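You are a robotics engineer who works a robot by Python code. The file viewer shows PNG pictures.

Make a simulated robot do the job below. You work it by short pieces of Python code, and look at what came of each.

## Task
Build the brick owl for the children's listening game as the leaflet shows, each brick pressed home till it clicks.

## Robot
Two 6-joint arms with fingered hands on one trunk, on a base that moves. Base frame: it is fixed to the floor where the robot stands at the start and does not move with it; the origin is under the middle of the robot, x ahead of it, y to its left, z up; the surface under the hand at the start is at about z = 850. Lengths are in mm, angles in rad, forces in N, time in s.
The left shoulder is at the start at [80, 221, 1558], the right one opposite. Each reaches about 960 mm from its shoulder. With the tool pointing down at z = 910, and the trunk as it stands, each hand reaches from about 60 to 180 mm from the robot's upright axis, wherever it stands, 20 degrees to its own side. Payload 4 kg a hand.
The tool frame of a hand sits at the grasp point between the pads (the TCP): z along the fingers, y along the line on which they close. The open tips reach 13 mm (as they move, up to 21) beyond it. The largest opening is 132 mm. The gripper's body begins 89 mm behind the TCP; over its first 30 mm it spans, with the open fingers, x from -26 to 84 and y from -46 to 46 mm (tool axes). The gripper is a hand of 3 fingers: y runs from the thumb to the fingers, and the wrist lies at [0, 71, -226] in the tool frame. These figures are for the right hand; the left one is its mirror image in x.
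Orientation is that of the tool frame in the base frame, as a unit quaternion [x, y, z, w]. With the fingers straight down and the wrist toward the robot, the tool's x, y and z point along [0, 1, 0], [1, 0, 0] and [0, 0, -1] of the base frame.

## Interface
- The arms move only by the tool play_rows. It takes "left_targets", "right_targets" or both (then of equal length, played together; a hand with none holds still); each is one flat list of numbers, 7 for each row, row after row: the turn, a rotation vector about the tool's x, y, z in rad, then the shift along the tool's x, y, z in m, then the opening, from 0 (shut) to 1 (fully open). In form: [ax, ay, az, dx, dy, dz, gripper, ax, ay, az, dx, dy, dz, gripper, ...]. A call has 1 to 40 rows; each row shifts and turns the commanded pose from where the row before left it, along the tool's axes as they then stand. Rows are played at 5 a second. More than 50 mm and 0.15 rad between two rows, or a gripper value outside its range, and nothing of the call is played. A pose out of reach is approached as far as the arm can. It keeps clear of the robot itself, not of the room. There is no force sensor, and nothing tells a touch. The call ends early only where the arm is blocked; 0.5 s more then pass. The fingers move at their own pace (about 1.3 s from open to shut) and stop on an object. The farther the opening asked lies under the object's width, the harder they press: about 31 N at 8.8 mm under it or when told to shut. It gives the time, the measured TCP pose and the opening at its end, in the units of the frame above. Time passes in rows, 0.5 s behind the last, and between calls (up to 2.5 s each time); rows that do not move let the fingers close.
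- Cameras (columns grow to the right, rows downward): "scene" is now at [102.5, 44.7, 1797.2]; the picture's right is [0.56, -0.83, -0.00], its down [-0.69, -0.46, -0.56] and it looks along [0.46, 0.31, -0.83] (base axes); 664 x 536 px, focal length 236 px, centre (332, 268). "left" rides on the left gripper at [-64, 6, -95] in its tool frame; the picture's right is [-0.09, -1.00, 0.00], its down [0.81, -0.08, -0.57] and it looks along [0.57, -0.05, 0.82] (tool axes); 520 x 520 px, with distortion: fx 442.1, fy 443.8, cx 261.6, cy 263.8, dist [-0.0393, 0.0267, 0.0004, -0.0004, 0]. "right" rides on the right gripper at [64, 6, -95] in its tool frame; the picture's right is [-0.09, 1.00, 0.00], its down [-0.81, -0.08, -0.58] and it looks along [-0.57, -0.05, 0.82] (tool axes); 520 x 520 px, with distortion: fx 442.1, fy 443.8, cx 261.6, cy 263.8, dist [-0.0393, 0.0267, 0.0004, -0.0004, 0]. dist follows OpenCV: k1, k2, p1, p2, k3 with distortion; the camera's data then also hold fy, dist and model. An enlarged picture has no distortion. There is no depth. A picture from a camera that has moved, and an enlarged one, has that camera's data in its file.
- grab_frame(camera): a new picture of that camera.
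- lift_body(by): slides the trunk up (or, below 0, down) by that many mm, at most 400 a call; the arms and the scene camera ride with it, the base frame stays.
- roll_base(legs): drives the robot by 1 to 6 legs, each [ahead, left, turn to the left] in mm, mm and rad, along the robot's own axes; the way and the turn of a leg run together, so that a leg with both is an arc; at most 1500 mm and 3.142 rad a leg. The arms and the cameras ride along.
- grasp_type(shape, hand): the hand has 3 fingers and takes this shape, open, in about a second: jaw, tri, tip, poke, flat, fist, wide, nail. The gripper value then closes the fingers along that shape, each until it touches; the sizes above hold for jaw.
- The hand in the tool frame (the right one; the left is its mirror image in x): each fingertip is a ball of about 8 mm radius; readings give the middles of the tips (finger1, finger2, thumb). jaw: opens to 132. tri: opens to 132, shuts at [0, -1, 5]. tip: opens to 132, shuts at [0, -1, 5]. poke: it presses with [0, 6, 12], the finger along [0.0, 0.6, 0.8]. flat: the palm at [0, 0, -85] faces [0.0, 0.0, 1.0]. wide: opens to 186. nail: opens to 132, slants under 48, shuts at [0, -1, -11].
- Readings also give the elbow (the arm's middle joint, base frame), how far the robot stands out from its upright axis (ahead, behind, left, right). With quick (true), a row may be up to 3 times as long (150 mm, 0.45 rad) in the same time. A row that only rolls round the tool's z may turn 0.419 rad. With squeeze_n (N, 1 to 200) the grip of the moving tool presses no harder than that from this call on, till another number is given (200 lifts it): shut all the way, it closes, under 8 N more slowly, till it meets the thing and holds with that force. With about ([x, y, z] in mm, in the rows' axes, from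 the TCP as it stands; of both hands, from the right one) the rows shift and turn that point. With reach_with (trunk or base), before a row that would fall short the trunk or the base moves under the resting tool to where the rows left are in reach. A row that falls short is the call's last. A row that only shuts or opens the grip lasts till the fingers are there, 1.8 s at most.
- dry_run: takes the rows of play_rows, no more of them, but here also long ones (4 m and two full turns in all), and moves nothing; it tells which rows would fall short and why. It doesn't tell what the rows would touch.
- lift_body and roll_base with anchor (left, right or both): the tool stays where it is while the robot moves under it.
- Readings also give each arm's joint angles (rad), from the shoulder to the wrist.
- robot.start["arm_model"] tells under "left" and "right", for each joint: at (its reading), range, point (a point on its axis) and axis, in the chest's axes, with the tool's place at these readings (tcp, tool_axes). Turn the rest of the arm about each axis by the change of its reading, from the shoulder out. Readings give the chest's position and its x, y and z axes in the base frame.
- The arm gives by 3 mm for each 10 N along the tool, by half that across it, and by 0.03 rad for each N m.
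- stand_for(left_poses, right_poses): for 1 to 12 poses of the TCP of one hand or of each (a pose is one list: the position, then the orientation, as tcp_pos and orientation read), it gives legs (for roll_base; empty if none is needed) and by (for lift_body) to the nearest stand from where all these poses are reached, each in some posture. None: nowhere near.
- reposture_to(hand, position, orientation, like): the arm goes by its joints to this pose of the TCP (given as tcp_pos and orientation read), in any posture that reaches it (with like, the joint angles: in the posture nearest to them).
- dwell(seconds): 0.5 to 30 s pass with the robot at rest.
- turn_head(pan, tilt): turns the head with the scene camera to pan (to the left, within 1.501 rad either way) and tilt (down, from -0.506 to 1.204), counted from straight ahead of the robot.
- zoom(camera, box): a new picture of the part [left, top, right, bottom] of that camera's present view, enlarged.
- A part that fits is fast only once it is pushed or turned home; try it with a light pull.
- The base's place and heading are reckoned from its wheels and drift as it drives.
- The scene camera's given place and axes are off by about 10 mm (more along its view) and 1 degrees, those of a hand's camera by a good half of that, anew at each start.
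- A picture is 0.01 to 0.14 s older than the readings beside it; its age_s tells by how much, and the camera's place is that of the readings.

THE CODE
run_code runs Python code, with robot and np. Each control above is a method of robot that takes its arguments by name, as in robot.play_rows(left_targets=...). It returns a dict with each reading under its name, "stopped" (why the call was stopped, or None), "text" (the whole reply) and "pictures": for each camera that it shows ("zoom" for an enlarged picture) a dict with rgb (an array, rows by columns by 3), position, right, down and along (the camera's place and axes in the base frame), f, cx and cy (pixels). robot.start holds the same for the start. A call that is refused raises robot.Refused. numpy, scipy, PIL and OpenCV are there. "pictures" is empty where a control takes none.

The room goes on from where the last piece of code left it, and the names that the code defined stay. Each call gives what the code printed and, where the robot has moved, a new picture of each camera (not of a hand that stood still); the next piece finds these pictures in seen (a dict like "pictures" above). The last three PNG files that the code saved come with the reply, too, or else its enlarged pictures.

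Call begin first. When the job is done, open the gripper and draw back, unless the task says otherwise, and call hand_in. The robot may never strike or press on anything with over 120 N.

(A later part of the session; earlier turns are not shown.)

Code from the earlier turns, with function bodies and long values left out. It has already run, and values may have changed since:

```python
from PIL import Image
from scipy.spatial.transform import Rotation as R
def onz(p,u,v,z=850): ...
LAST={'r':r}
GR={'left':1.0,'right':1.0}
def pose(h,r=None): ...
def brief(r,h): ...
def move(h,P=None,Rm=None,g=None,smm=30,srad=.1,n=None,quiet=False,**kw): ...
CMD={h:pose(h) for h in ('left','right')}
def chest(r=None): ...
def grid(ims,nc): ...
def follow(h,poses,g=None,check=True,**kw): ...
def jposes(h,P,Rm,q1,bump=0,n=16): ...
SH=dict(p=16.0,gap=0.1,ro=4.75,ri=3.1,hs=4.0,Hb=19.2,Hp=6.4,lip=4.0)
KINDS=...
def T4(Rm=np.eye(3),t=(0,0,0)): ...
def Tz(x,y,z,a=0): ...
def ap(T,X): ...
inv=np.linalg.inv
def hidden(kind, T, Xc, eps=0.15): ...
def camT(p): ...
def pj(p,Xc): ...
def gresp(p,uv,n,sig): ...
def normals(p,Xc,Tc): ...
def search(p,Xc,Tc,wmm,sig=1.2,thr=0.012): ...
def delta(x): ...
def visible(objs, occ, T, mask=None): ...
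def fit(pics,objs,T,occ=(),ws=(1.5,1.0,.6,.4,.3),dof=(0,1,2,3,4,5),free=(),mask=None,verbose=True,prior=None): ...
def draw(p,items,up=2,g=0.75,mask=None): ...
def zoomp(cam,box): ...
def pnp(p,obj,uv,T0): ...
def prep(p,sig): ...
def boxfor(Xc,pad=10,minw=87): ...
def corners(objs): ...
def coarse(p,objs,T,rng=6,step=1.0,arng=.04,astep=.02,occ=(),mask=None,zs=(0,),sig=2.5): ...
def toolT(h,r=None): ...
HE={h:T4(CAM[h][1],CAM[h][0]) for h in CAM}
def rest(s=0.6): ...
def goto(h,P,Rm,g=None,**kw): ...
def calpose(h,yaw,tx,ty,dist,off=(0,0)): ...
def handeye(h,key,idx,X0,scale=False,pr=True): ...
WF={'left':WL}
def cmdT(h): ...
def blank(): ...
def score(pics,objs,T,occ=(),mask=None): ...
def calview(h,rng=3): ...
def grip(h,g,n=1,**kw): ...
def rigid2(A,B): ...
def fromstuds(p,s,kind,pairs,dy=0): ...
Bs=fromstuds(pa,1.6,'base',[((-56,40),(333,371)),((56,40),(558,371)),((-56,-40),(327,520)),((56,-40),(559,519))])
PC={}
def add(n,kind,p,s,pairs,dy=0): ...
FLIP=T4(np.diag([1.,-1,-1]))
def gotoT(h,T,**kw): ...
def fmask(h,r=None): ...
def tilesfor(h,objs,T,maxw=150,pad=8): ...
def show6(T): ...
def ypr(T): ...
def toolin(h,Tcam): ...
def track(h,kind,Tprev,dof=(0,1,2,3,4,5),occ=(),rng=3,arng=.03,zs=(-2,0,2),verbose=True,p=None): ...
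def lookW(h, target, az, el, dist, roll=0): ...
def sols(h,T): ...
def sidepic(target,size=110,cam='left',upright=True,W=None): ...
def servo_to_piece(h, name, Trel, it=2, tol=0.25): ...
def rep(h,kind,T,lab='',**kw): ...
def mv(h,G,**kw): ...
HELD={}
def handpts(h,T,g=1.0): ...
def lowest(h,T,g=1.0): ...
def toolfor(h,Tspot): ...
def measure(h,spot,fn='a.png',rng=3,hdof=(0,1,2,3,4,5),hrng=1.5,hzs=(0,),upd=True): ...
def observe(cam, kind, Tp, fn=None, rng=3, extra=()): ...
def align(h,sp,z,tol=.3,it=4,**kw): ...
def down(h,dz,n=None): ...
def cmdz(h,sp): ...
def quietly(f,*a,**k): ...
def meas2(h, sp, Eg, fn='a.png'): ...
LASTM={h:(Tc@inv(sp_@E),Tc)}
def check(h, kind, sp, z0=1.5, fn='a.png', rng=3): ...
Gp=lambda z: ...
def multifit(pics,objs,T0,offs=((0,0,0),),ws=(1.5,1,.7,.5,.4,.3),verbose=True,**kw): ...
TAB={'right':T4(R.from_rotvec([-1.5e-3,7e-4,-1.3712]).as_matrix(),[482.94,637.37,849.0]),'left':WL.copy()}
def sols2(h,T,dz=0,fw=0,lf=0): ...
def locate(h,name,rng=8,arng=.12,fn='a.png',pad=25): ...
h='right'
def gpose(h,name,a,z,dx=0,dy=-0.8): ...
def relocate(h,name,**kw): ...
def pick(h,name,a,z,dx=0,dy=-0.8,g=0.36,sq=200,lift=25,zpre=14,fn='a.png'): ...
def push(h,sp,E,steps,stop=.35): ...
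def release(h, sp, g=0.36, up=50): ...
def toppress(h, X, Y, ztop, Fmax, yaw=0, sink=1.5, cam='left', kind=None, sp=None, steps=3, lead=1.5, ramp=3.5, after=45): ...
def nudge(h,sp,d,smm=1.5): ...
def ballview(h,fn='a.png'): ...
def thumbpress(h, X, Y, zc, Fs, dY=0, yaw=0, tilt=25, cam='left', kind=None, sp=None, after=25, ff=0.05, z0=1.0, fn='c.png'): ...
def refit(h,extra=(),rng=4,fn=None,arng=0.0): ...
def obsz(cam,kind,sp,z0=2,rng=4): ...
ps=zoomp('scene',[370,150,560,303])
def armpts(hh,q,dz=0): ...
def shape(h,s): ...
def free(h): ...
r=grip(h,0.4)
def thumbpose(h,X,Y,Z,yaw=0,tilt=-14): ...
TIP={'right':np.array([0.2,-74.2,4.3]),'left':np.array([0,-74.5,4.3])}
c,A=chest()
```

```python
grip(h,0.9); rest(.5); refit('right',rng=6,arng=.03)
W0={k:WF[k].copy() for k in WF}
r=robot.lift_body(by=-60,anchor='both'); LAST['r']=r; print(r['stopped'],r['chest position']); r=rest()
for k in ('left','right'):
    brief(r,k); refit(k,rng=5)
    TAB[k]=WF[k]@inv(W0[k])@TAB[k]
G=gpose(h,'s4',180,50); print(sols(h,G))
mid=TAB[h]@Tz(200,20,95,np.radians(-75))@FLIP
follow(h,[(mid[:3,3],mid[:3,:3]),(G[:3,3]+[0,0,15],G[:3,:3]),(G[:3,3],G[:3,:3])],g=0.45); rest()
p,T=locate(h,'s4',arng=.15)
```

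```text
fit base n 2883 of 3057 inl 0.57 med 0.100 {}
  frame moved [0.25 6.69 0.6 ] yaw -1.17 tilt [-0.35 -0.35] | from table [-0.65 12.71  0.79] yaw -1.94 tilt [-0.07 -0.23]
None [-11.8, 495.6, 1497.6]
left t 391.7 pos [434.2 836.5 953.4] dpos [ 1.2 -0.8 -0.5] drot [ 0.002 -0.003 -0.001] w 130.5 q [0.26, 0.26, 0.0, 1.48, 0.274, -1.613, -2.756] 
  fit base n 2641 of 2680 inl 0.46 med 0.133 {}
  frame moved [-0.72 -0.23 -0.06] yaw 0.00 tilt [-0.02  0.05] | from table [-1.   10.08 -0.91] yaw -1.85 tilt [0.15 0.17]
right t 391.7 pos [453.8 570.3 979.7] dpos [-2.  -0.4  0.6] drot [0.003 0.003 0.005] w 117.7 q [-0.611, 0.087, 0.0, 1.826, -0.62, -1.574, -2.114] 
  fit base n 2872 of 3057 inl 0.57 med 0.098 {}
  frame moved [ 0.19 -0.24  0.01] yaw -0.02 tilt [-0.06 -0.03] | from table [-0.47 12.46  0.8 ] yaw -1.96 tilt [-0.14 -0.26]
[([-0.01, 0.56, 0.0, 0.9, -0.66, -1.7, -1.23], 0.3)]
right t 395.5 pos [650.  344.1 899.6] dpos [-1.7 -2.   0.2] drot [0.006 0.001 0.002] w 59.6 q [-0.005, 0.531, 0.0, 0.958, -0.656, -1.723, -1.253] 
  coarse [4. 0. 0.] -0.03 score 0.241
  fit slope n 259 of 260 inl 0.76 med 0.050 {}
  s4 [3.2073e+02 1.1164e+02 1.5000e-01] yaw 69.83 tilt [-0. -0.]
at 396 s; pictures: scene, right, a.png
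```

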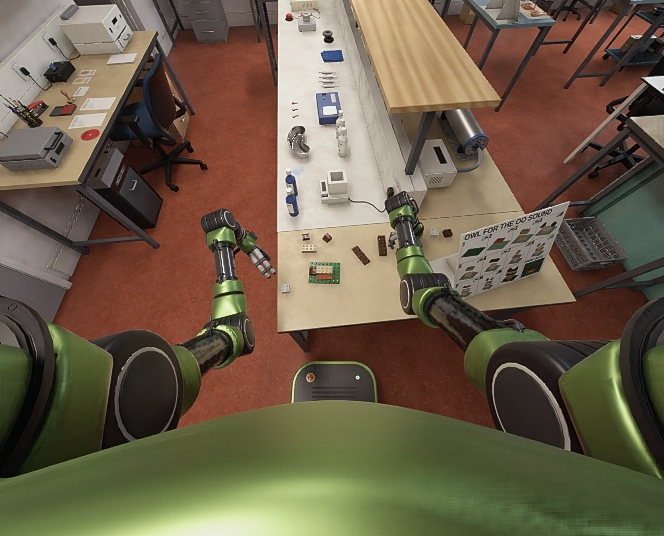

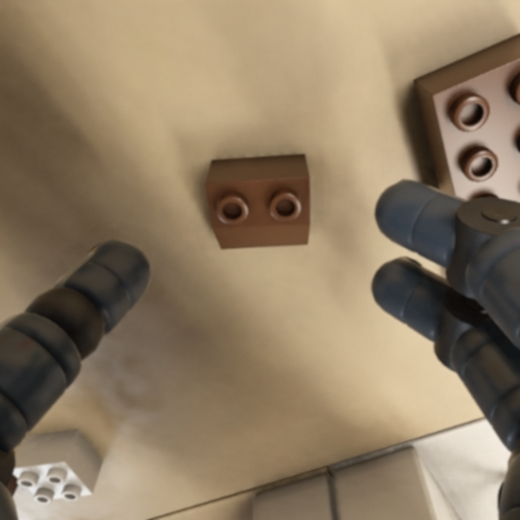

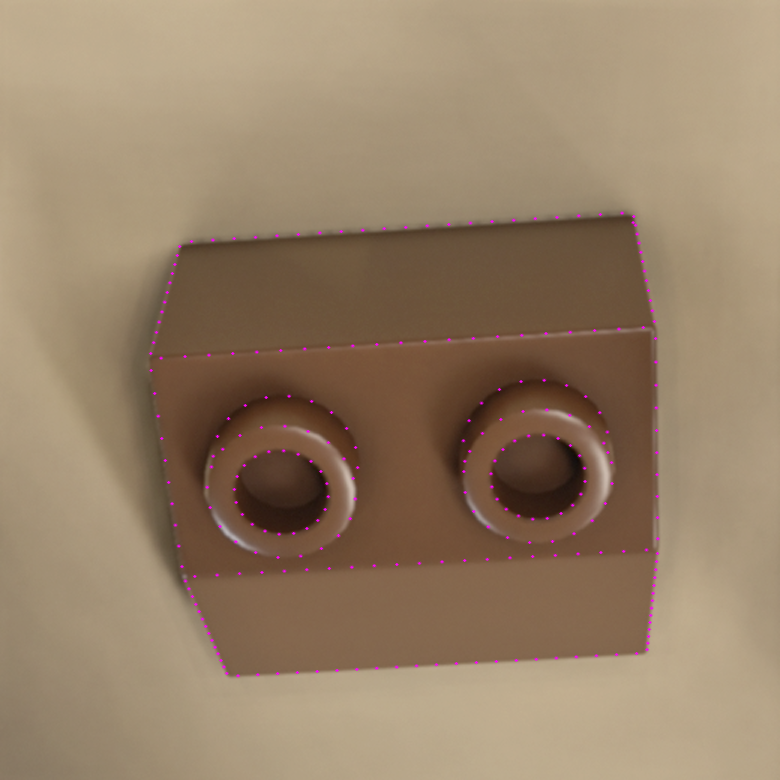

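```python
T=pick(h,'s4',180,15.0,dx=0.5,g=0.32,sq=7,zpre=16,lift=35,fn=None)
gotoT(h,TAB[h]@Tz(200,-60,90,np.radians(-85))@FLIP)
def showpath(h,poses):
    for P,Rm in poses[::2]:
        T=inv(TAB[h])@T4(Rm,P); print(T[:3,3].round(),'z',T[:3,2].round(2),'wrist',ap(T,np.array([0,71,-226.])).round(),'low',lowest(h,T4(Rm,P),GR[h])[0].min())
G=TAB[h]@Tz(200,-60,90,np.radians(90))@FLIP; s=sols(h,G); print(s)
ps_=jposes(h,G[:3,3],G[:3,:3],np.array(s[0][0]),bump=0,n=26); showpath(h,ps_)
```

```text
pre   [ 0.82 -1.03 30.39] yaw 0.15 tilt [-0.  0.]
 down  [-0.17 -1.35 15.08] yaw -0.25 tilt [-0.  0.] [[12.9, 28.7, 4.5], [-12.0, 29.3, 5.7], [-0.4, -30.2, 4.2]]
 shut  [-0.5   0.11 14.4 ] yaw -0.29 tilt [-0.26  0.73] 28.3 [[12.1, 21.9, 5.4], [-11.2, 21.7, 4.9], [0.9, -22.3, 3.6]]
  fit slope n 240 of 243 inl 0.76 med 0.035 {}
 lift  [-0.48  0.13 14.43] yaw -0.39 tilt [-0.25  0.66] 28.3 [[12.1, 21.9, 5.4], [-11.2, 21.7, 4.9], [0.9, -22.3, 3.6]]
right t 405.4 pos [461.8 427.3 940.5] dpos [-1.8 -2.1  1.1] drot [0.001 0.003 0.   ] w 28.2 q [-0.335, 0.021, 0.0, 1.785, -0.721, -1.916, -1.531] 
[([0.03, -0.01, 0.0, 1.81, 0.71, -1.76, 1.71], 0.24)]
[193. -50.  87.] z [-0.06  0.07 -1.  ] wrist [135. -65. 316.] low 72.0
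[183. -31.  84.] z [-0.14  0.2  -0.97] wrist [146. -63. 316.] low 69.0
[177. -13.  85.] z [-0.19  0.33 -0.93] wrist [156. -61. 316.] low 69.0
[176.   3.  88.] z [-0.19  0.44 -0.88] wrist [167. -59. 316.] low 71.0
[179.  15.  91.] z [-0.17  0.53 -0.83] wrist [178. -58. 316.] low 73.0
[186.  24.  94.] z [-0.11  0.59 -0.8 ] wrist [189. -57. 316.] low 76.0
[196.  27.  95.] z [-0.04  0.62 -0.79] wrist [200. -57. 316.] low 76.0
[206.  25.  94.] z [ 0.04  0.6  -0.8 ] wrist [211. -56. 316.] low 76.0
[214.  18.  91.] z [ 0.1   0.55 -0.83] wrist [222. -56. 316.] low 74.0
[219.   6.  88.] z [ 0.15  0.47 -0.87] wrist [233. -57. 316.] low 71.0
[220. -10.  85.] z [ 0.16  0.36 -0.92] wrist [244. -57. 316.] low 69.0
[216. -29.  84.] z [ 0.12  0.22 -0.97] wrist [254. -58. 316.] low 69.0
[206. -50.  87.] z [ 0.05  0.07 -1.  ] wrist [265. -59. 316.] low 72.0
at 405 s; pictures: scene, right, 783_zoom.png, 786_zoom.png, 789_zoom.png
```

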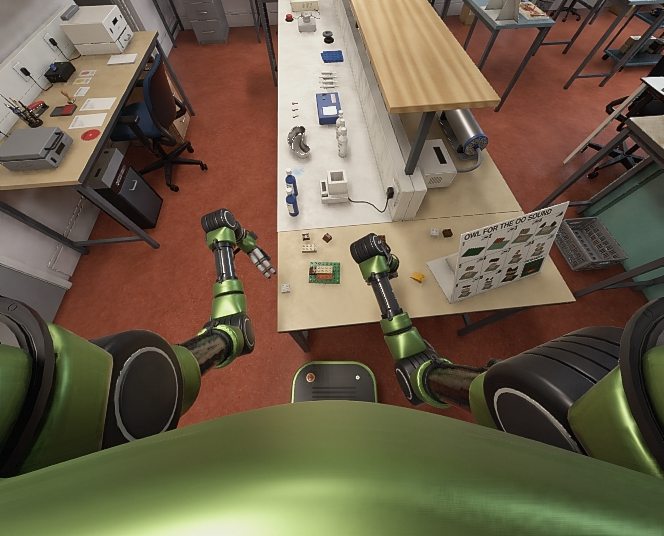

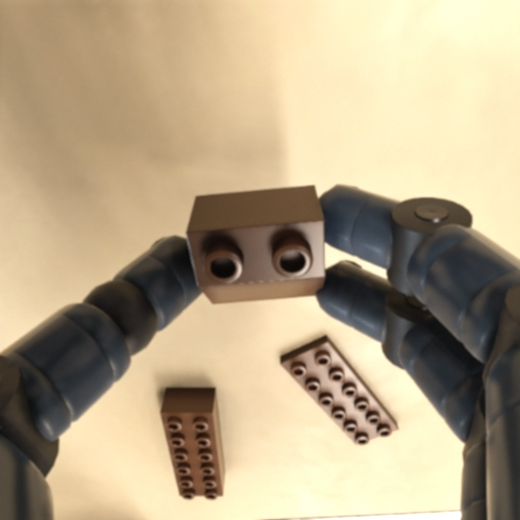

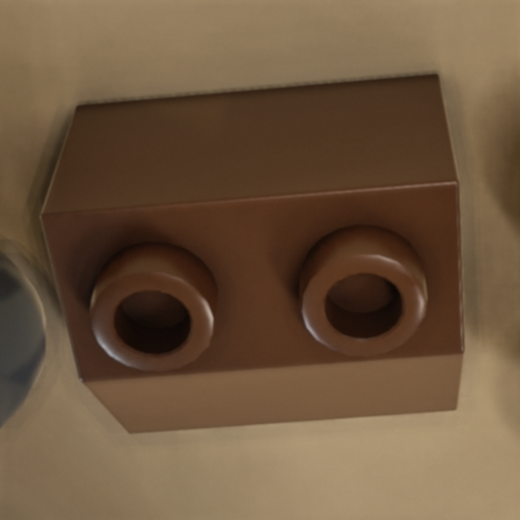

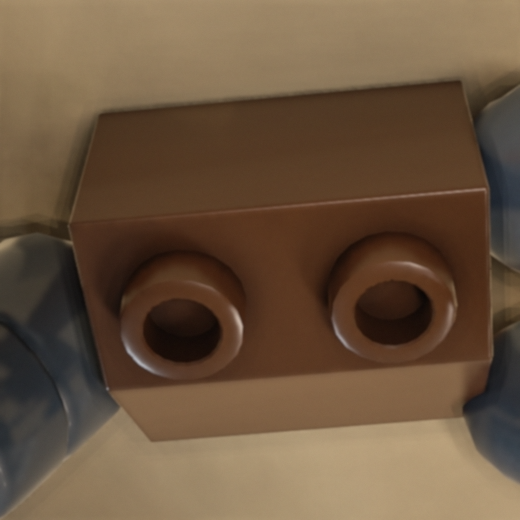

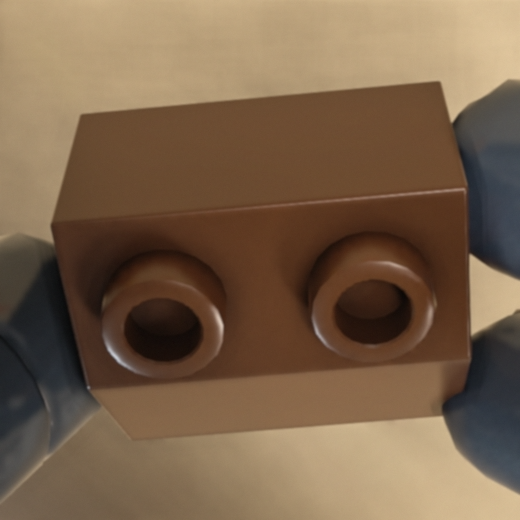

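```python
def switch(h,G,n=26):
    s=sols(h,G); ps_=jposes(h,G[:3,3],G[:3,:3],np.array(s[0][0]),bump=0,n=n); return follow(h,ps_)
def setdown(h,name,Tp,g=0.36):
    kind=HELD[h][0]
    p,T=track(h,kind,inv(HE[h])@HELD[h][1],verbose=False); HELD[h]=(kind,HE[h]@T); print(' in hand',ypr(toolin(h,T)@FLIP))
    G=lambda z: TAB[h]@Tz(0,0,z)@Tp@inv(HELD[h][1])
    gotoT(h,G(12)); mv(h,G(-0.3),smm=3); rest(.5)
    grip(h,g,squeeze_n=200); mv(h,G(60),smm=8); PC[name]=(kind,Tp)
follow(h,ps_)
setdown(h,'s4',Tz(200,-60,0,np.radians(100+180)))
gotoT(h,TAB[h]@Tz(200,-60,90,np.radians(90))@FLIP)
switch(h,TAB[h]@Tz(200,-60,90,np.radians(-82))@FLIP)
gotoT(h,gpose(h,'s4',0,50),g=0.45); rest()
p,T=locate(h,'s4',arng=.09,rng=6)
```

```text
right t 411.9 pos [462.2 428.9 940.4] dpos [-1.4 -0.5  1. ] drot [0.001 0.003 0.001] w 27.7 q [0.033, -0.023, 0.0, 1.834, 0.717, -1.772, 1.712] 
 in hand [ 0.53  0.21 14.75] yaw 179.58 tilt [-0.01  0.48]
right t 412.9 pos [460.9 428.3 876.2] dpos [-2.2 -0.6  0.1] drot [ 0.003 -0.    -0.003] w 27.7 q [0.038, 0.0, 0.0, 1.623, 0.705, -1.733, 1.454] 
right t 418.9 pos [462.5 429.4 938.9] dpos [-1.1  0.  -0.5] drot [ 0.003  0.002 -0.001] w 47.8 q [0.033, -0.023, 0.0, 1.827, 0.716, -1.766, 1.705] 
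right t 424.6 pos [463.5 428.6 938.4] dpos [-0.1 -0.8 -1. ] drot [ 0.002 -0.001  0.001] w 47.6 q [-0.34, 0.01, 0.0, 1.794, -0.723, -1.881, -1.56] 
right t 425.4 pos [462.8 428.4 898.5] dpos [-0.4 -1.7 -0.9] drot [-0.003  0.001  0.   ] w 58.5 q [-0.344, 0.002, 0.0, 1.686, -0.703, -1.777, -1.511] 
  coarse [0. 0. 0.] 0.0 score 0.228
  fit slope n 226 of 243 inl 0.68 med 0.075 {}
  s4 [199.95 -60.44   1.18] yaw -80.12 tilt [ 0. -0.]
at 426 s; pictures: scene, right, a.png
```

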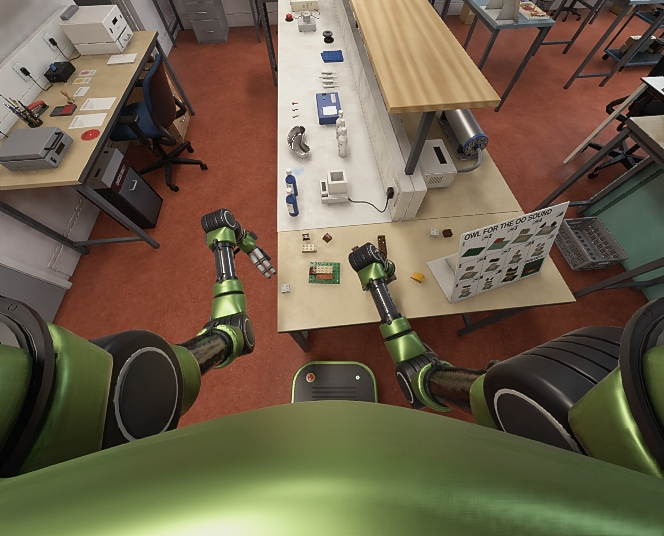

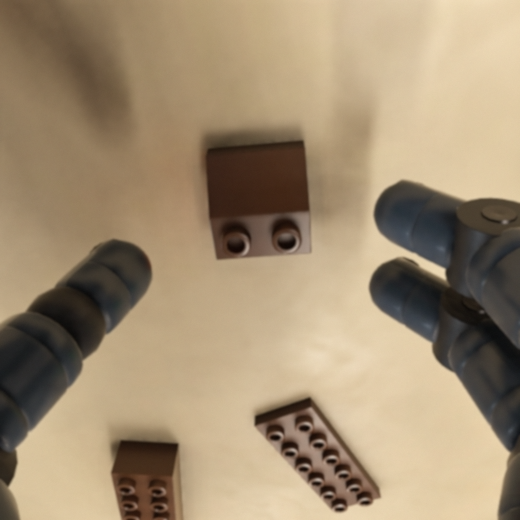

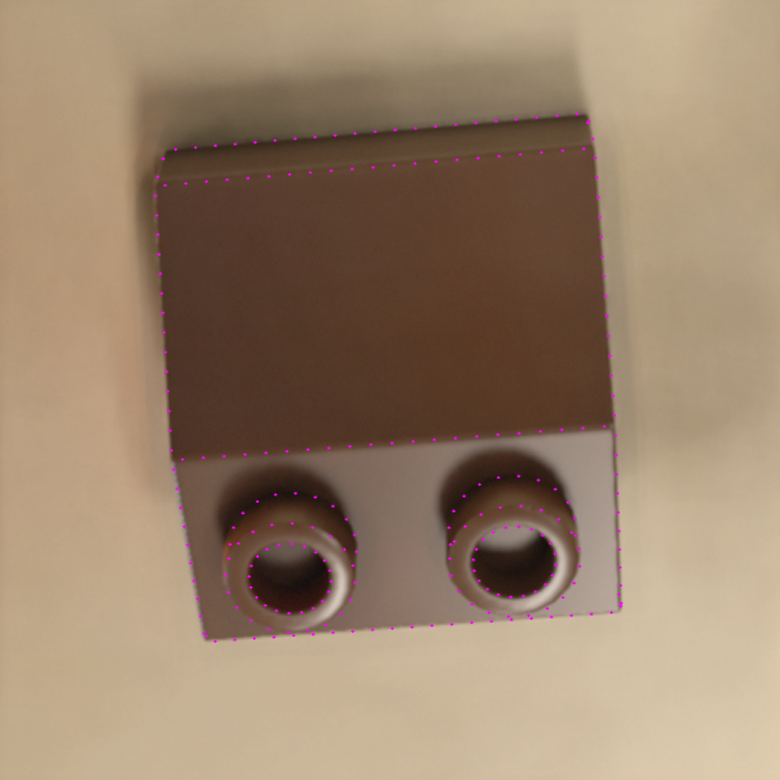

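```python
T=pick(h,'s4',0,15.2,dx=0.0,sq=7,zpre=16,lift=35,fn=None)
sp_=Tz(48,0,6.4,0)
G=toolfor(h,Tz(6,0,45)@sp_); gotoT(h,G); rest(.5)
E=measure(h,sp_,fn=None,rng=4)
mv(h,toolfor(h,Tz(3,0,9)@sp_),smm=6); rest(.5)
E=measure(h,sp_)
```

```text
pre   [-0.26 -1.35 31.59] yaw 0.19 tilt [-0. -0.]
 down  [ 1.07 -0.43 14.97] yaw 0.24 tilt [-0.  0.] [[11.5, 31.8, 4.9], [-11.8, 31.9, 4.8], [-0.1, -32.7, 4.3]]
 shut  [ 1.19  1.39 14.12] yaw 0.01 tilt [0.18 2.24] 29.7 [[11.8, 23.1, 4.8], [-12.7, 23.0, 5.5], [0.1, -21.4, 3.2]]
  fit slope n 195 of 225 inl 0.65 med 0.054 {}
 lift  [ 0.93  1.4  13.86] yaw -0.25 tilt [0.35 2.01] 29.7 [[11.8, 23.1, 4.8], [-12.7, 23.0, 5.5], [0.1, -21.4, 3.2]]
right t 436.2 pos [504.1 587.1 914.4] dpos [-1.2  0.6 -0.8] drot [ 0.     0.003 -0.001] w 27.8 q [-0.496, 0.138, 0.0, 1.578, -0.354, -1.148, -2.545] 
  fit slope n 203 of 225 inl 0.78 med 0.033 {}
  fit base n 1491 of 1579 inl 0.76 med 0.059 {}
 piece vs spot: [ 4.91  1.3  43.6 ] yaw -0.42 tilt [0.05 1.26] | in hand [ 1.05  0.33 14.79] yaw -0.22 tilt [0.28 0.62] w 27.8
  fit slope n 217 of 225 inl 0.80 med 0.062 {}
  fit base n 1721 of 1782 inl 0.79 med 0.059 {}
 piece vs spot: [ 4.95 -0.46  9.67] yaw 0.27 tilt [-0.14  0.67] | in hand [ 0.3   0.42 13.94] yaw -0.49 tilt [0.33 0.08] w 27.8
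at 440 s; pictures: scene, right, a.png
```

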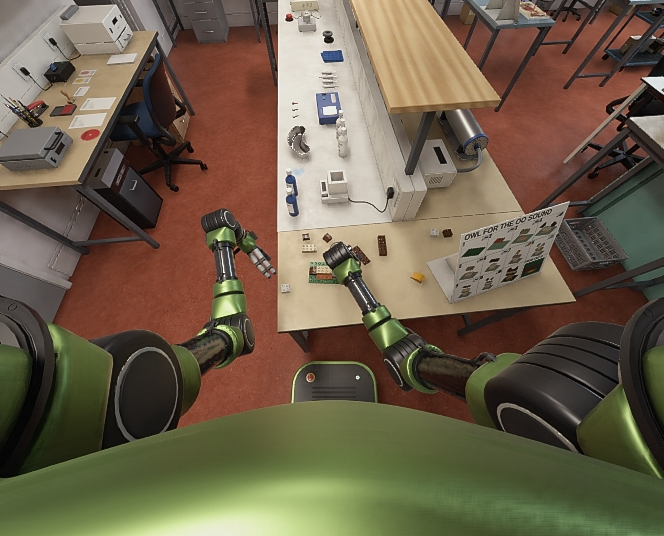

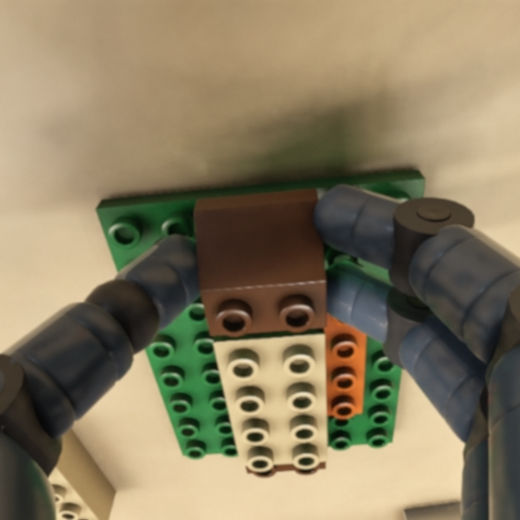

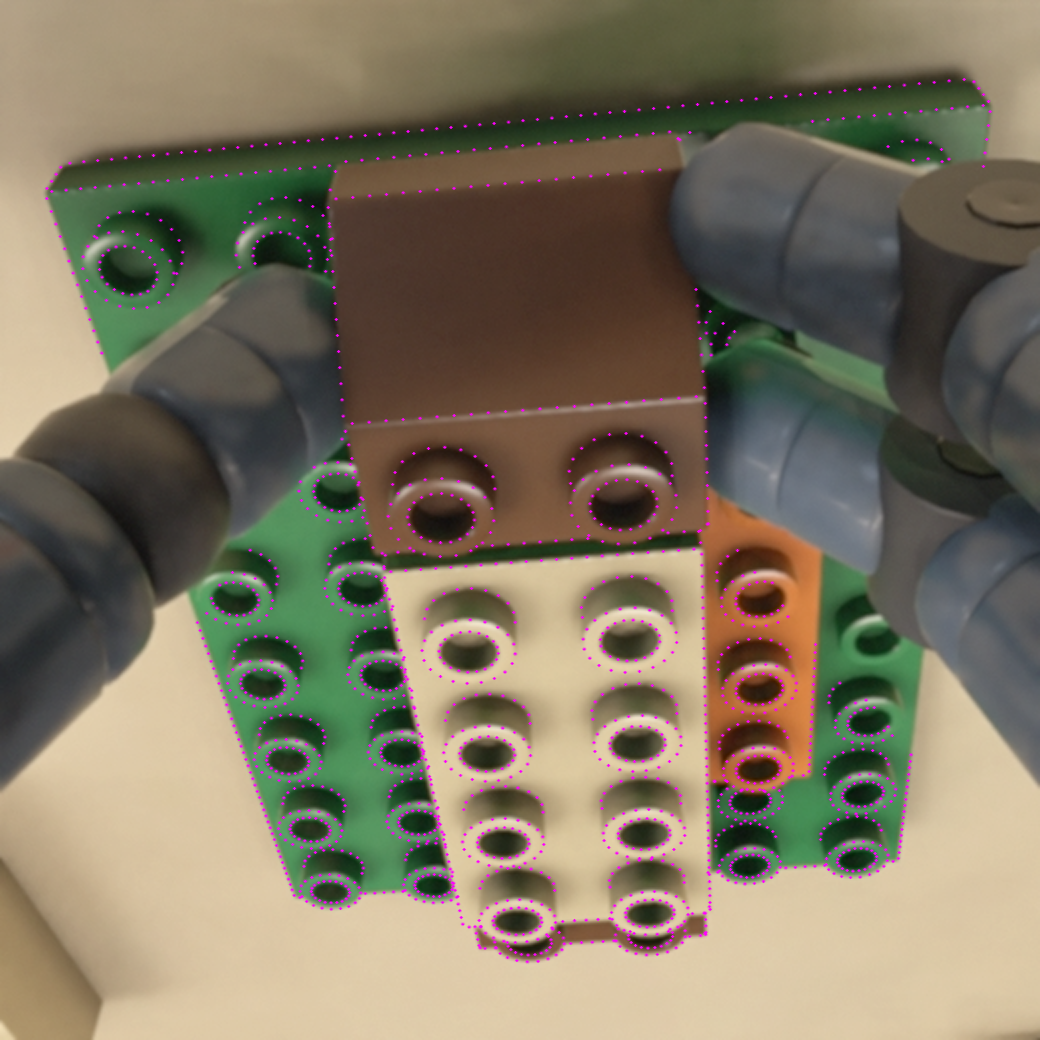

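```python
def fuse(h,sp,E,cam='left'):
    kind=HELD[h][0]
    Tp,_=quietly(observe,cam,kind,sp@E,rng=2)
    out=[];A=np.zeros((3,3));b=np.zeros(3); top=np.array([-8. if kind=='slope' else 0,0,SH[KINDS[kind][2]],1])
    for c_,T_,sa in ((h,sp@E,.6),(cam,Tp,1.5)):
        o=(inv(WF[c_])@cmdT(c_)@HE[c_])[:3,3]; x=(T_@top)[:3]; d=(x-o)/np.linalg.norm(x-o)
        Wm=(np.eye(3)-np.outer(d,d))/.1**2+np.outer(d,d)/sa**2; A+=Wm; b+=Wm@x
    x=np.linalg.solve(A,b); T2=sp@E; T2[:3,3]+=x-(T2@top)[:3]; E2=inv(sp)@T2
    print('  left',ypr(inv(sp)@Tp),'\n  fused',ypr(E2)); return E2
E=fuse(h,sp_,E)
HELD[h]=(HELD[h][0],inv(cmdT(h))@WF[h]@sp_@E); print(ypr(inv(HELD[h][1])@FLIP))
mv(h,toolfor(h,Tz(0.5,0,7)@sp_),smm=3); rest(.5)
E=measure(h,sp_,fn='a.png'); E=fuse(h,sp_,E)
```

```text
left [ 3.62 -0.6   9.5 ] yaw -0.12 tilt [-0.88  0.61] 
  fused [ 4.42 -0.44  9.05] yaw 0.27 tilt [-0.14  0.67]
[ 0.83  0.39 14.56] yaw -0.49 tilt [0.33 0.08]
  fit slope n 216 of 225 inl 0.75 med 0.056 {}
  fit base n 1731 of 1784 inl 0.79 med 0.059 {}
 piece vs spot: [1.35 0.47 7.87] yaw 0.33 tilt [-0.78  0.  ] | in hand [ 0.23  0.43 13.84] yaw -0.50 tilt [ 0.97 -0.03] w 27.8
  left [-0.66  0.42  7.73] yaw -0.17 tilt [-0.63 -0.15] 
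  fused [0.81 0.55 7.25] yaw 0.33 tilt [-0.78  0.  ]
at 441 s; pictures: scene, right, a.png
```

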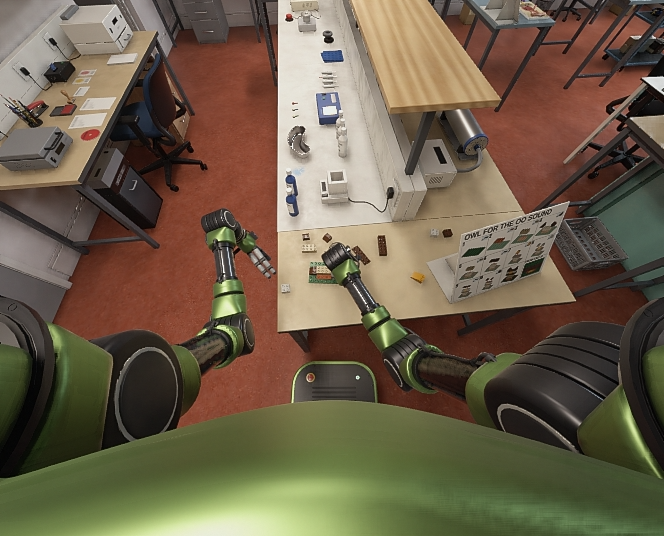

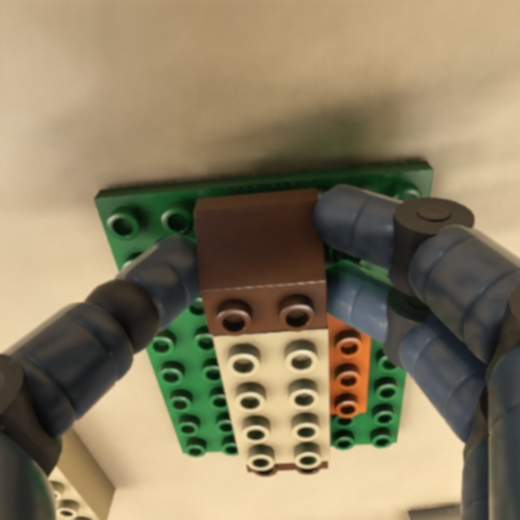

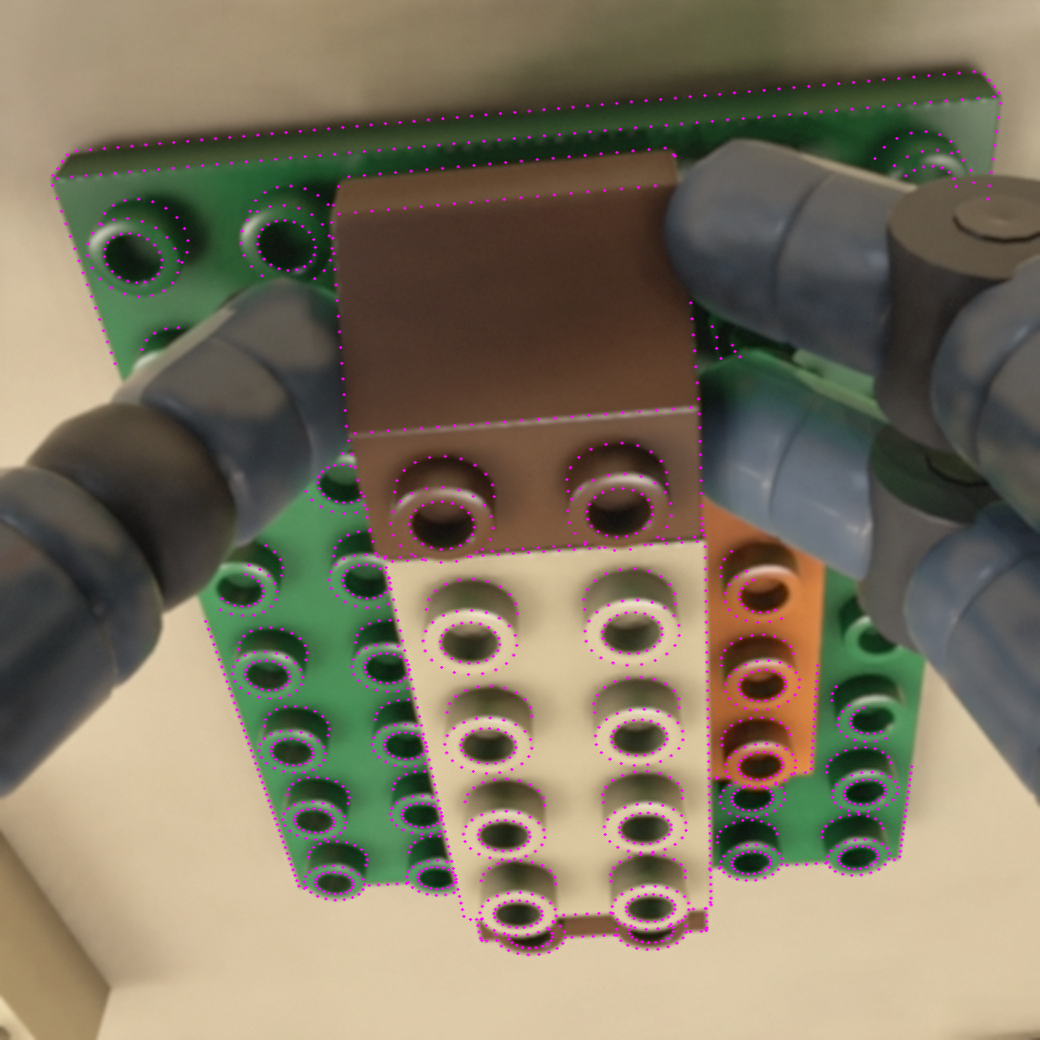

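```python
def settle(h,sp,E,usefuse=True,zh=4.9,tol=.35,bias=(0,0),it=5):
    Tc=inv(HE[h])@HELD[h][1]; LASTM[h]=(inv(cmdT(h)@HE[h])@WF[h],Tc)
    for i in range(it):
        e=E[:3,3]-[bias[0],bias[1],zh]
        if i>0 and np.abs(e[:2]).max()<tol: break
        nudge(h,sp,[-.85*e[0],-.85*e[1],-e[2] if abs(e[2])>.4 else 0]); E=meas2(h,sp,E,fn=None)
        if usefuse: E=fuse(h,sp,E)
    return E
E=settle(h,sp_,E,bias=(.1,0))
nudge(h,sp_,[0,0,3.2-E[2,3]]); E=meas2(h,sp_,E); E=fuse(h,sp_,E)
```

```text
cmd 5.5 piece [-0.18  0.65  5.95] yaw -0.34 tilt [1.33 0.26] | hand [ 0.71  0.13 14.26] yaw 0.10 tilt [-1.17 -0.3 ] w 28.2 z 876.9
  left [-1.62  0.4   6.34] yaw -0.34 tilt [1.33 0.83] 
  fused [-0.29  0.7   5.84] yaw -0.34 tilt [1.33 0.26]
cmd 4.6 piece [ 0.74 -0.6   5.72] yaw 0.15 tilt [1.29 0.99] | hand [ 0.18  0.21 13.67] yaw -0.35 tilt [-1.07 -0.99] w 28.2 z 875.2
  left [ 1.7  -0.47  4.58] yaw -1.17 tilt [1.33 0.79] 
  fused [ 0.26 -0.53  5.16] yaw 0.15 tilt [1.29 0.99]
cmd 4.6 piece [ 0.56 -0.64  5.75] yaw -0.24 tilt [1.77 0.63] | hand [ 0.29  0.28 13.79] yaw -0.01 tilt [-1.61 -0.67] w 28.2 z 875.2
  left [ 1.84 -0.24  4.5 ] yaw -1.11 tilt [2.03 0.1 ] 
  fused [ 0.12 -0.54  5.23] yaw -0.24 tilt [1.77 0.63]
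cmd 4.6 piece [1.14 0.47 4.9 ] yaw 0.01 tilt [0.22 0.18] | hand [ 0.32  0.38 13.89] yaw -0.17 tilt [ 0.   -0.22] w 28.2 z 874.5
  left [-0.53  0.31  4.75] yaw -0.30 tilt [0.53 0.37] 
  fused [0.7  0.53 4.38] yaw 0.01 tilt [0.22 0.18]
cmd 5.1 piece [ 0.32 -0.42  5.46] yaw 0.00 tilt [0.05 0.23] | hand [ 0.25  0.39 13.82] yaw -0.24 tilt [ 0.11 -0.26] w 28.2 z 876.2
  left [-0.45 -0.29  4.82] yaw -0.59 tilt [0.37 0.23] 
  fused [-0.22 -0.28  4.84] yaw 0.00 tilt [0.05 0.23]
cmd 3.5 piece [ 0.57 -0.79  4.98] yaw 0.03 tilt [-0.09  0.21] | hand [ 0.25  0.38 13.83] yaw -0.26 tilt [ 0.25 -0.25] w 28.2 z 875.7
  left [-0.57 -0.67  4.45] yaw 0.78 tilt [0.46 0.37] 
  fused [ 0.05 -0.71  4.38] yaw 0.03 tilt [-0.09  0.21]
at 447 s; pictures: scene, right, a.png
```

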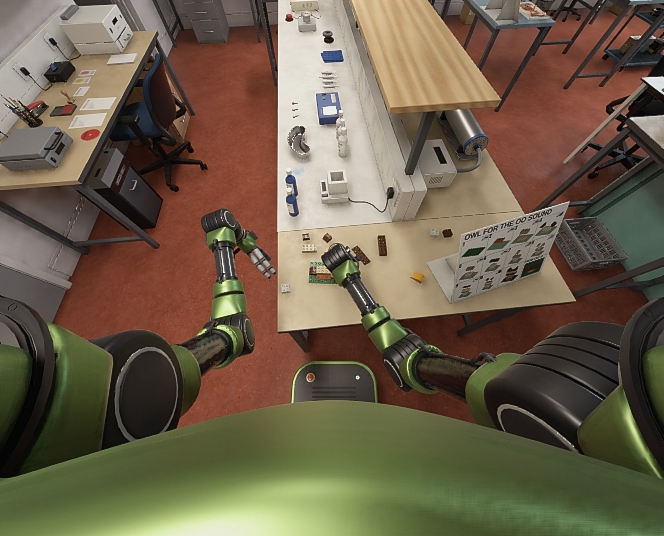

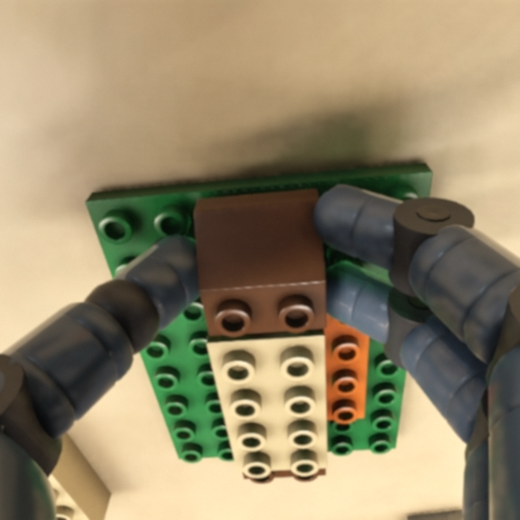

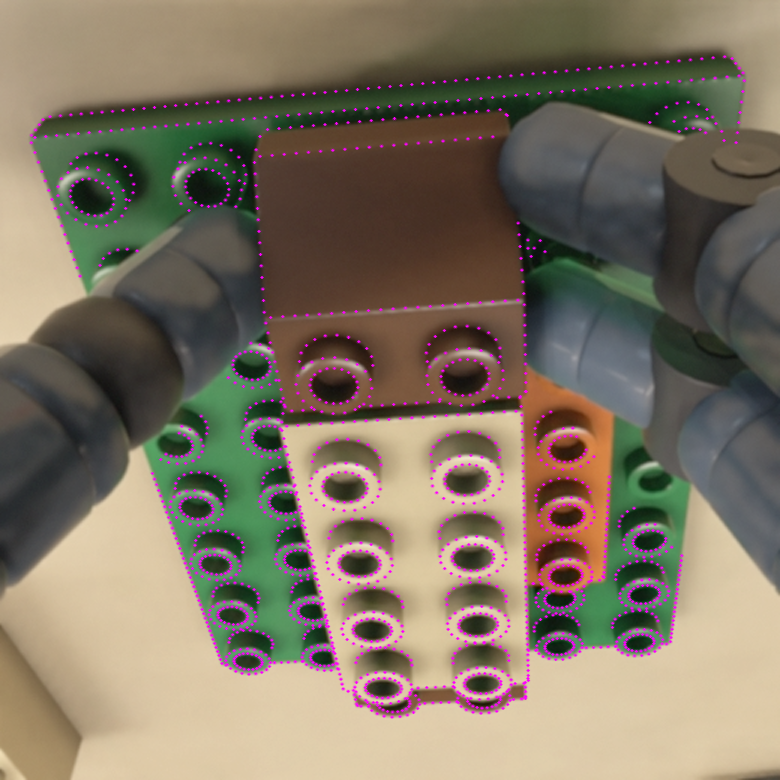

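```python
nudge(h,sp_,[0,0.45,-0.6]); E=meas2(h,sp_,E); E=fuse(h,sp_,E)
if abs(E[1,3])>.35:
    nudge(h,sp_,[0,-0.6*E[1,3],-0.4]); E=meas2(h,sp_,E); E=fuse(h,sp_,E)
```

```text
cmd 2.9 piece [ 0.35 -0.24  4.79] yaw 0.02 tilt [-0.18 -0.21] | hand [ 0.25  0.69 13.77] yaw -0.21 tilt [0.37 0.01] w 28.0 z 874.7
  left [-0.69 -0.22  3.94] yaw -0.63 tilt [ 1.23 -0.07] 
  fused [-0.21 -0.14  4.15] yaw 0.02 tilt [-0.18 -0.21]
at 448 s; pictures: scene, a.png
```

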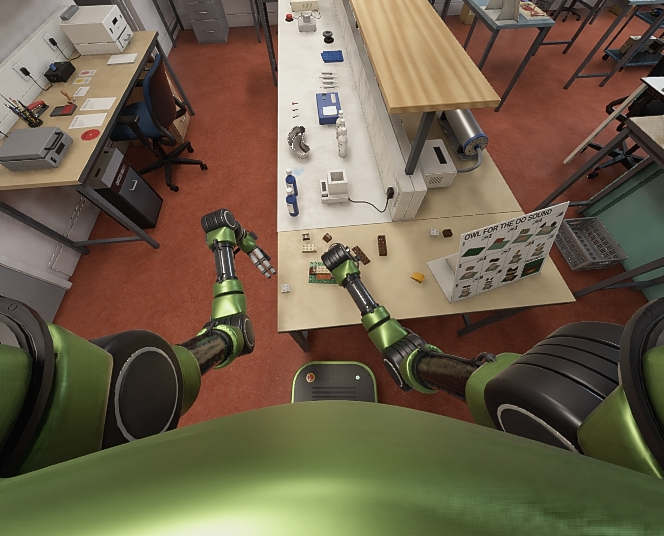

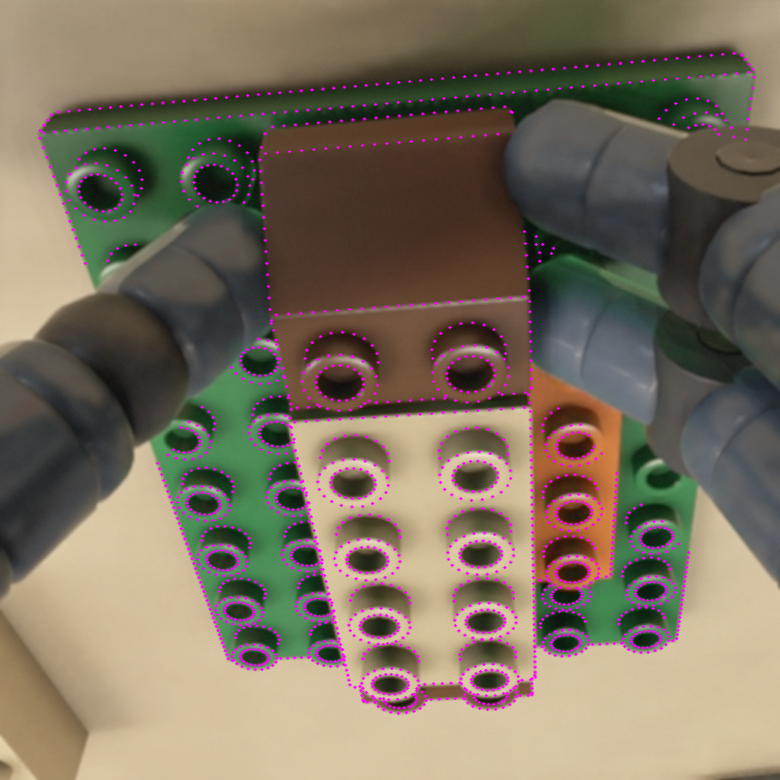

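```python
nudge(h,sp_,[0,0,0.5]); grip(h,0.33,squeeze_n=200); move(h,CMD[h][0]+WF[h][:3,2]*45,smm=6,quiet=True); grip(h,1.0); rest(.5)
E=check(h,'slope',sp_,z0=3.7,rng=4,fn='b.png')
assert np.abs(E[:2,3]).max()<.9
G=thumbpose(h,42.5,0,75); print(sols(h,G),lowest(h,G))
gotoT(h,G); mv(h,thumbpose(h,42.5,0,58),smm=8); r=rest(); print(r[h+'_fingertips'])
refit(h,[('slope',sp_@E)],rng=4,fn='a.png')
```

```text
fit base n 2581 of 2709 inl 0.78 med 0.058 {}
  fit slope n 207 of 241 inl 0.84 med 0.031 {}
 CHECK slope [-0.03  0.03  4.15] yaw -0.03 tilt [ 1.51 -1.39]
[([-0.54, 0.12, 0.0, 1.71, -0.25, -1.45, -2.57], 0.43)] (array([101., 101.,  66., 146., 146., 110., 156., 172., 226., 274.]), array([[  54., -144.,  110.],
       [  30., -144.,  110.],
       [  42.,   -0.,   75.]]))
right t 455.5 pos [431.2 585.7 948.2] dpos [-0.4 -1.2  1.1] drot [-0.002 -0.002 -0.004] w 132.0 q [-0.55, 0.112, 0.0, 1.73, -0.253, -1.456, -2.566] 
[[12.1, 74.1, 5.1], [-12.2, 74.0, 4.8], [1.1, -74.6, 4.6]]
  fit base n 1955 of 2471 inl 0.55 med 0.105 {}
  frame moved [-0.26 -1.6  -0.39] yaw 0.29 tilt [-0.12  0.19] | from table [-1.14 10.8   0.68] yaw -1.68 tilt [0.05 0.08]
at 457 s; pictures: scene, right, b.png, a.png
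```

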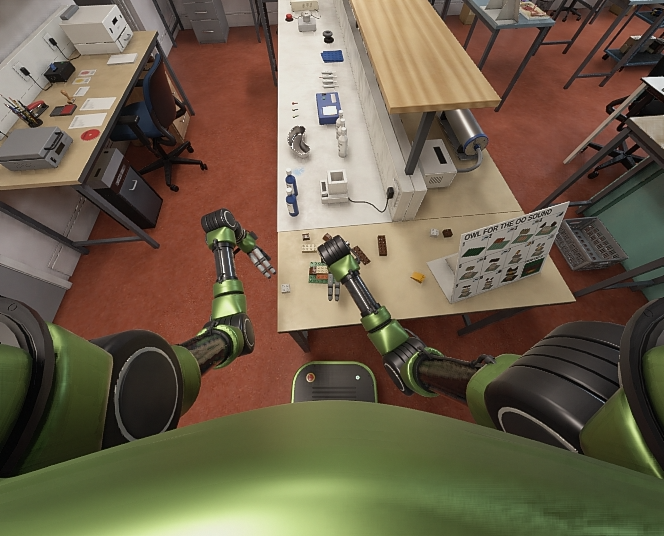

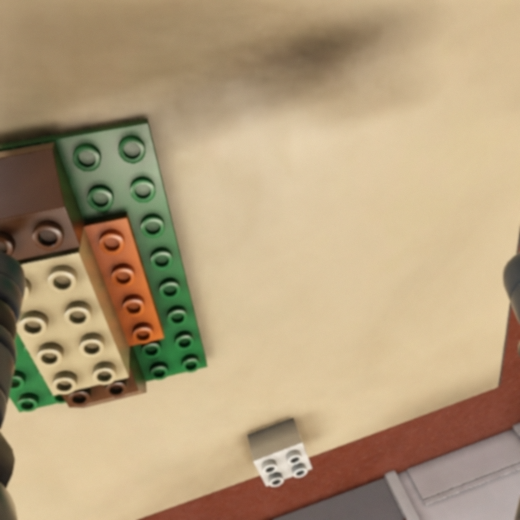

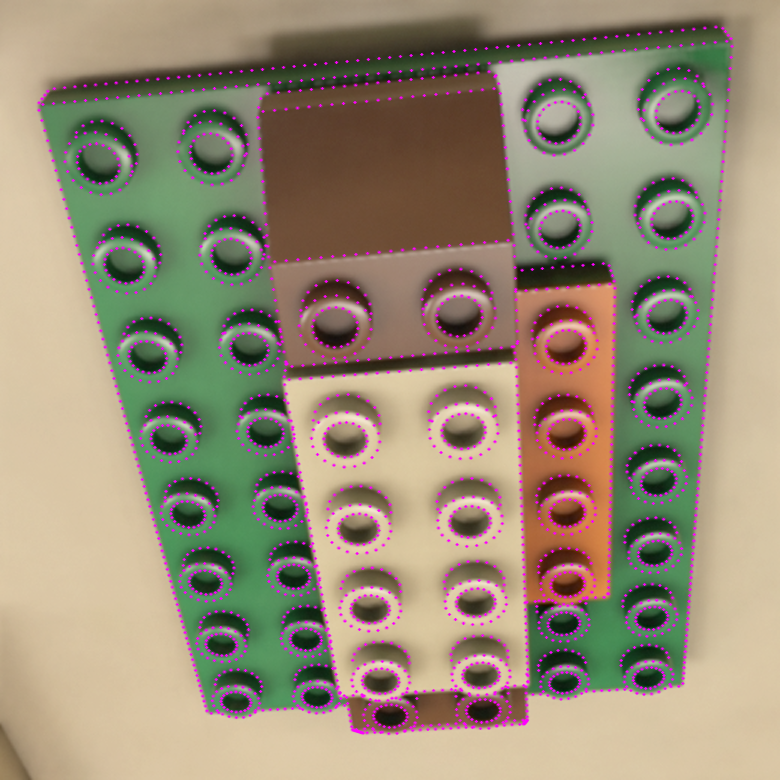

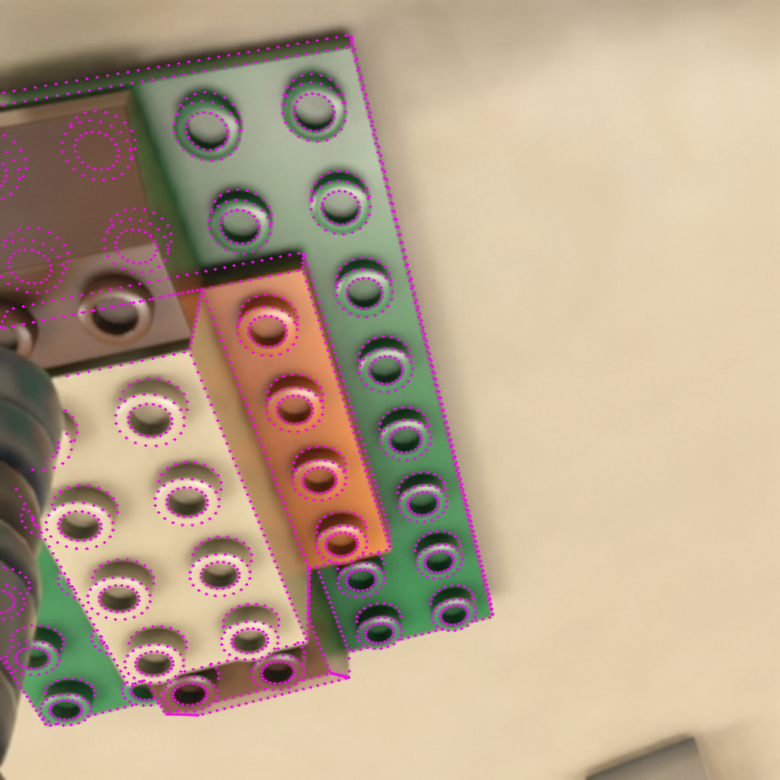

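```python
def tp_step(h,X,Y,z,P0=None,tilt=-14):
    mv(h,thumbpose(h,X,Y,z,0,tilt),smm=2.5); r=rest(.5)
    d=np.array(r[h+'_tcp_pos'])-CMD[h][0]; e=R.from_matrix(CMD[h][1].T@pose(h)[1]).as_rotvec()
    if P0 is not None:
        d=d-P0; tip=ap(inv(WF[h]),(pose(h)[0]-P0+pose(h)[1]@np.array(r[h+'_fingertips'][2]))[None])[0]
        print('  z',round(z,1),'F~%.0f'%(d[2]/.29),'side',(WF[h][:3,:3].T@d)[:2].round(1),'rot',e.round(3),'thumb',r[h+'_fingertips'][2],'tip at',tip.round(1))
    return d
P0=tp_step(h,42.5,0,47)
tp_step(h,42.5,0,40.5,P0)
p,im=sidepic([42,0,38],70); Image.fromarray(im).resize((780,780),Image.LANCZOS).save('b.png')
```

```text
z 40.5 F~1 side [-0.6  0.1] rot [-0.001  0.001  0.   ] thumb [1.1, -74.6, 4.6] tip at [42.8  0.4 40.3]
at 461 s; pictures: scene, right, b.png
```

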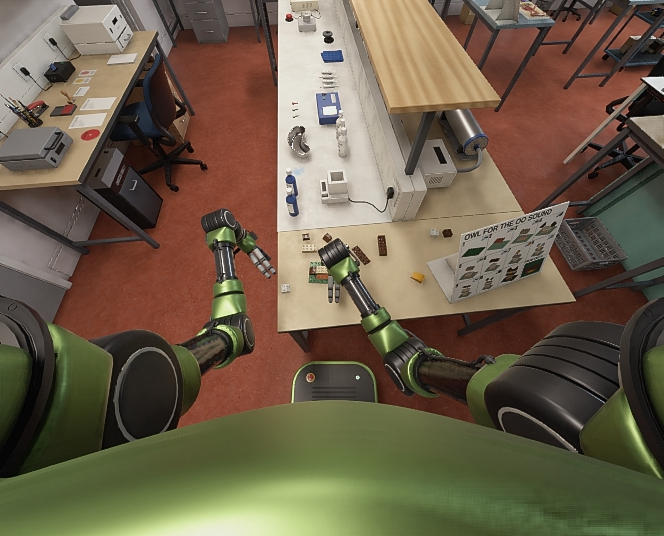

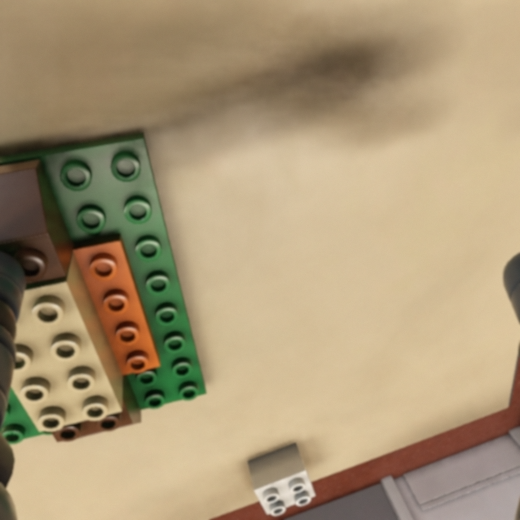

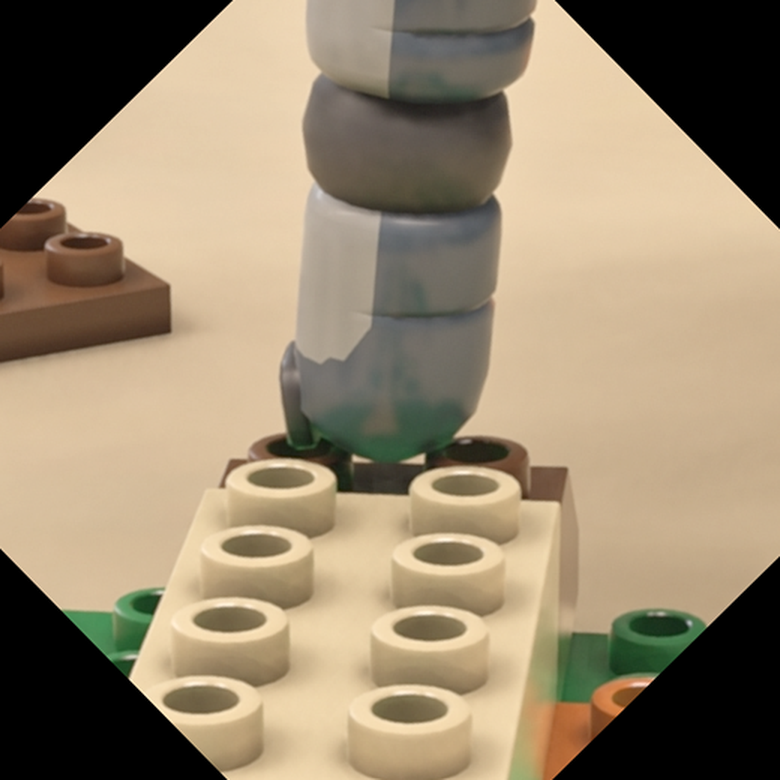

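```python
tp_step(h,42.5,0,45,None,-14); tp_step(h,42.5,0,45,None,-10)
ims=[]
for z in (40,36,31,26):
    tp_step(h,42.5,0,z,P0,-10); ims.append(sidepic([42,0,36],70)[1])
Image.fromarray(grid(ims,2)).save('b.png')
```

```text
z 40 F~-2 side [0.2 1.7] rot [-0.002 -0.002 -0.001] thumb [1.1, -74.6, 4.6] tip at [43.6  2.  38.9]
  z 36 F~9 side [-0.2  1.6] rot [ 0.006 -0.001 -0.001] thumb [0.3, -75.4, 3.7] tip at [42.4  3.  39.6]
  z 31 F~14 side [0.6 3.1] rot [ 0.026 -0.002  0.001] thumb [-0.1, -74.8, 4.6] tip at [42.8  4.1 36.7]
  z 26 F~24 side [1.6 1.9] rot [ 0.048 -0.005  0.005] thumb [-0.3, -74.8, 4.0] tip at [44.   3.3 36.7]
at 469 s; pictures: scene, right, b.png
```

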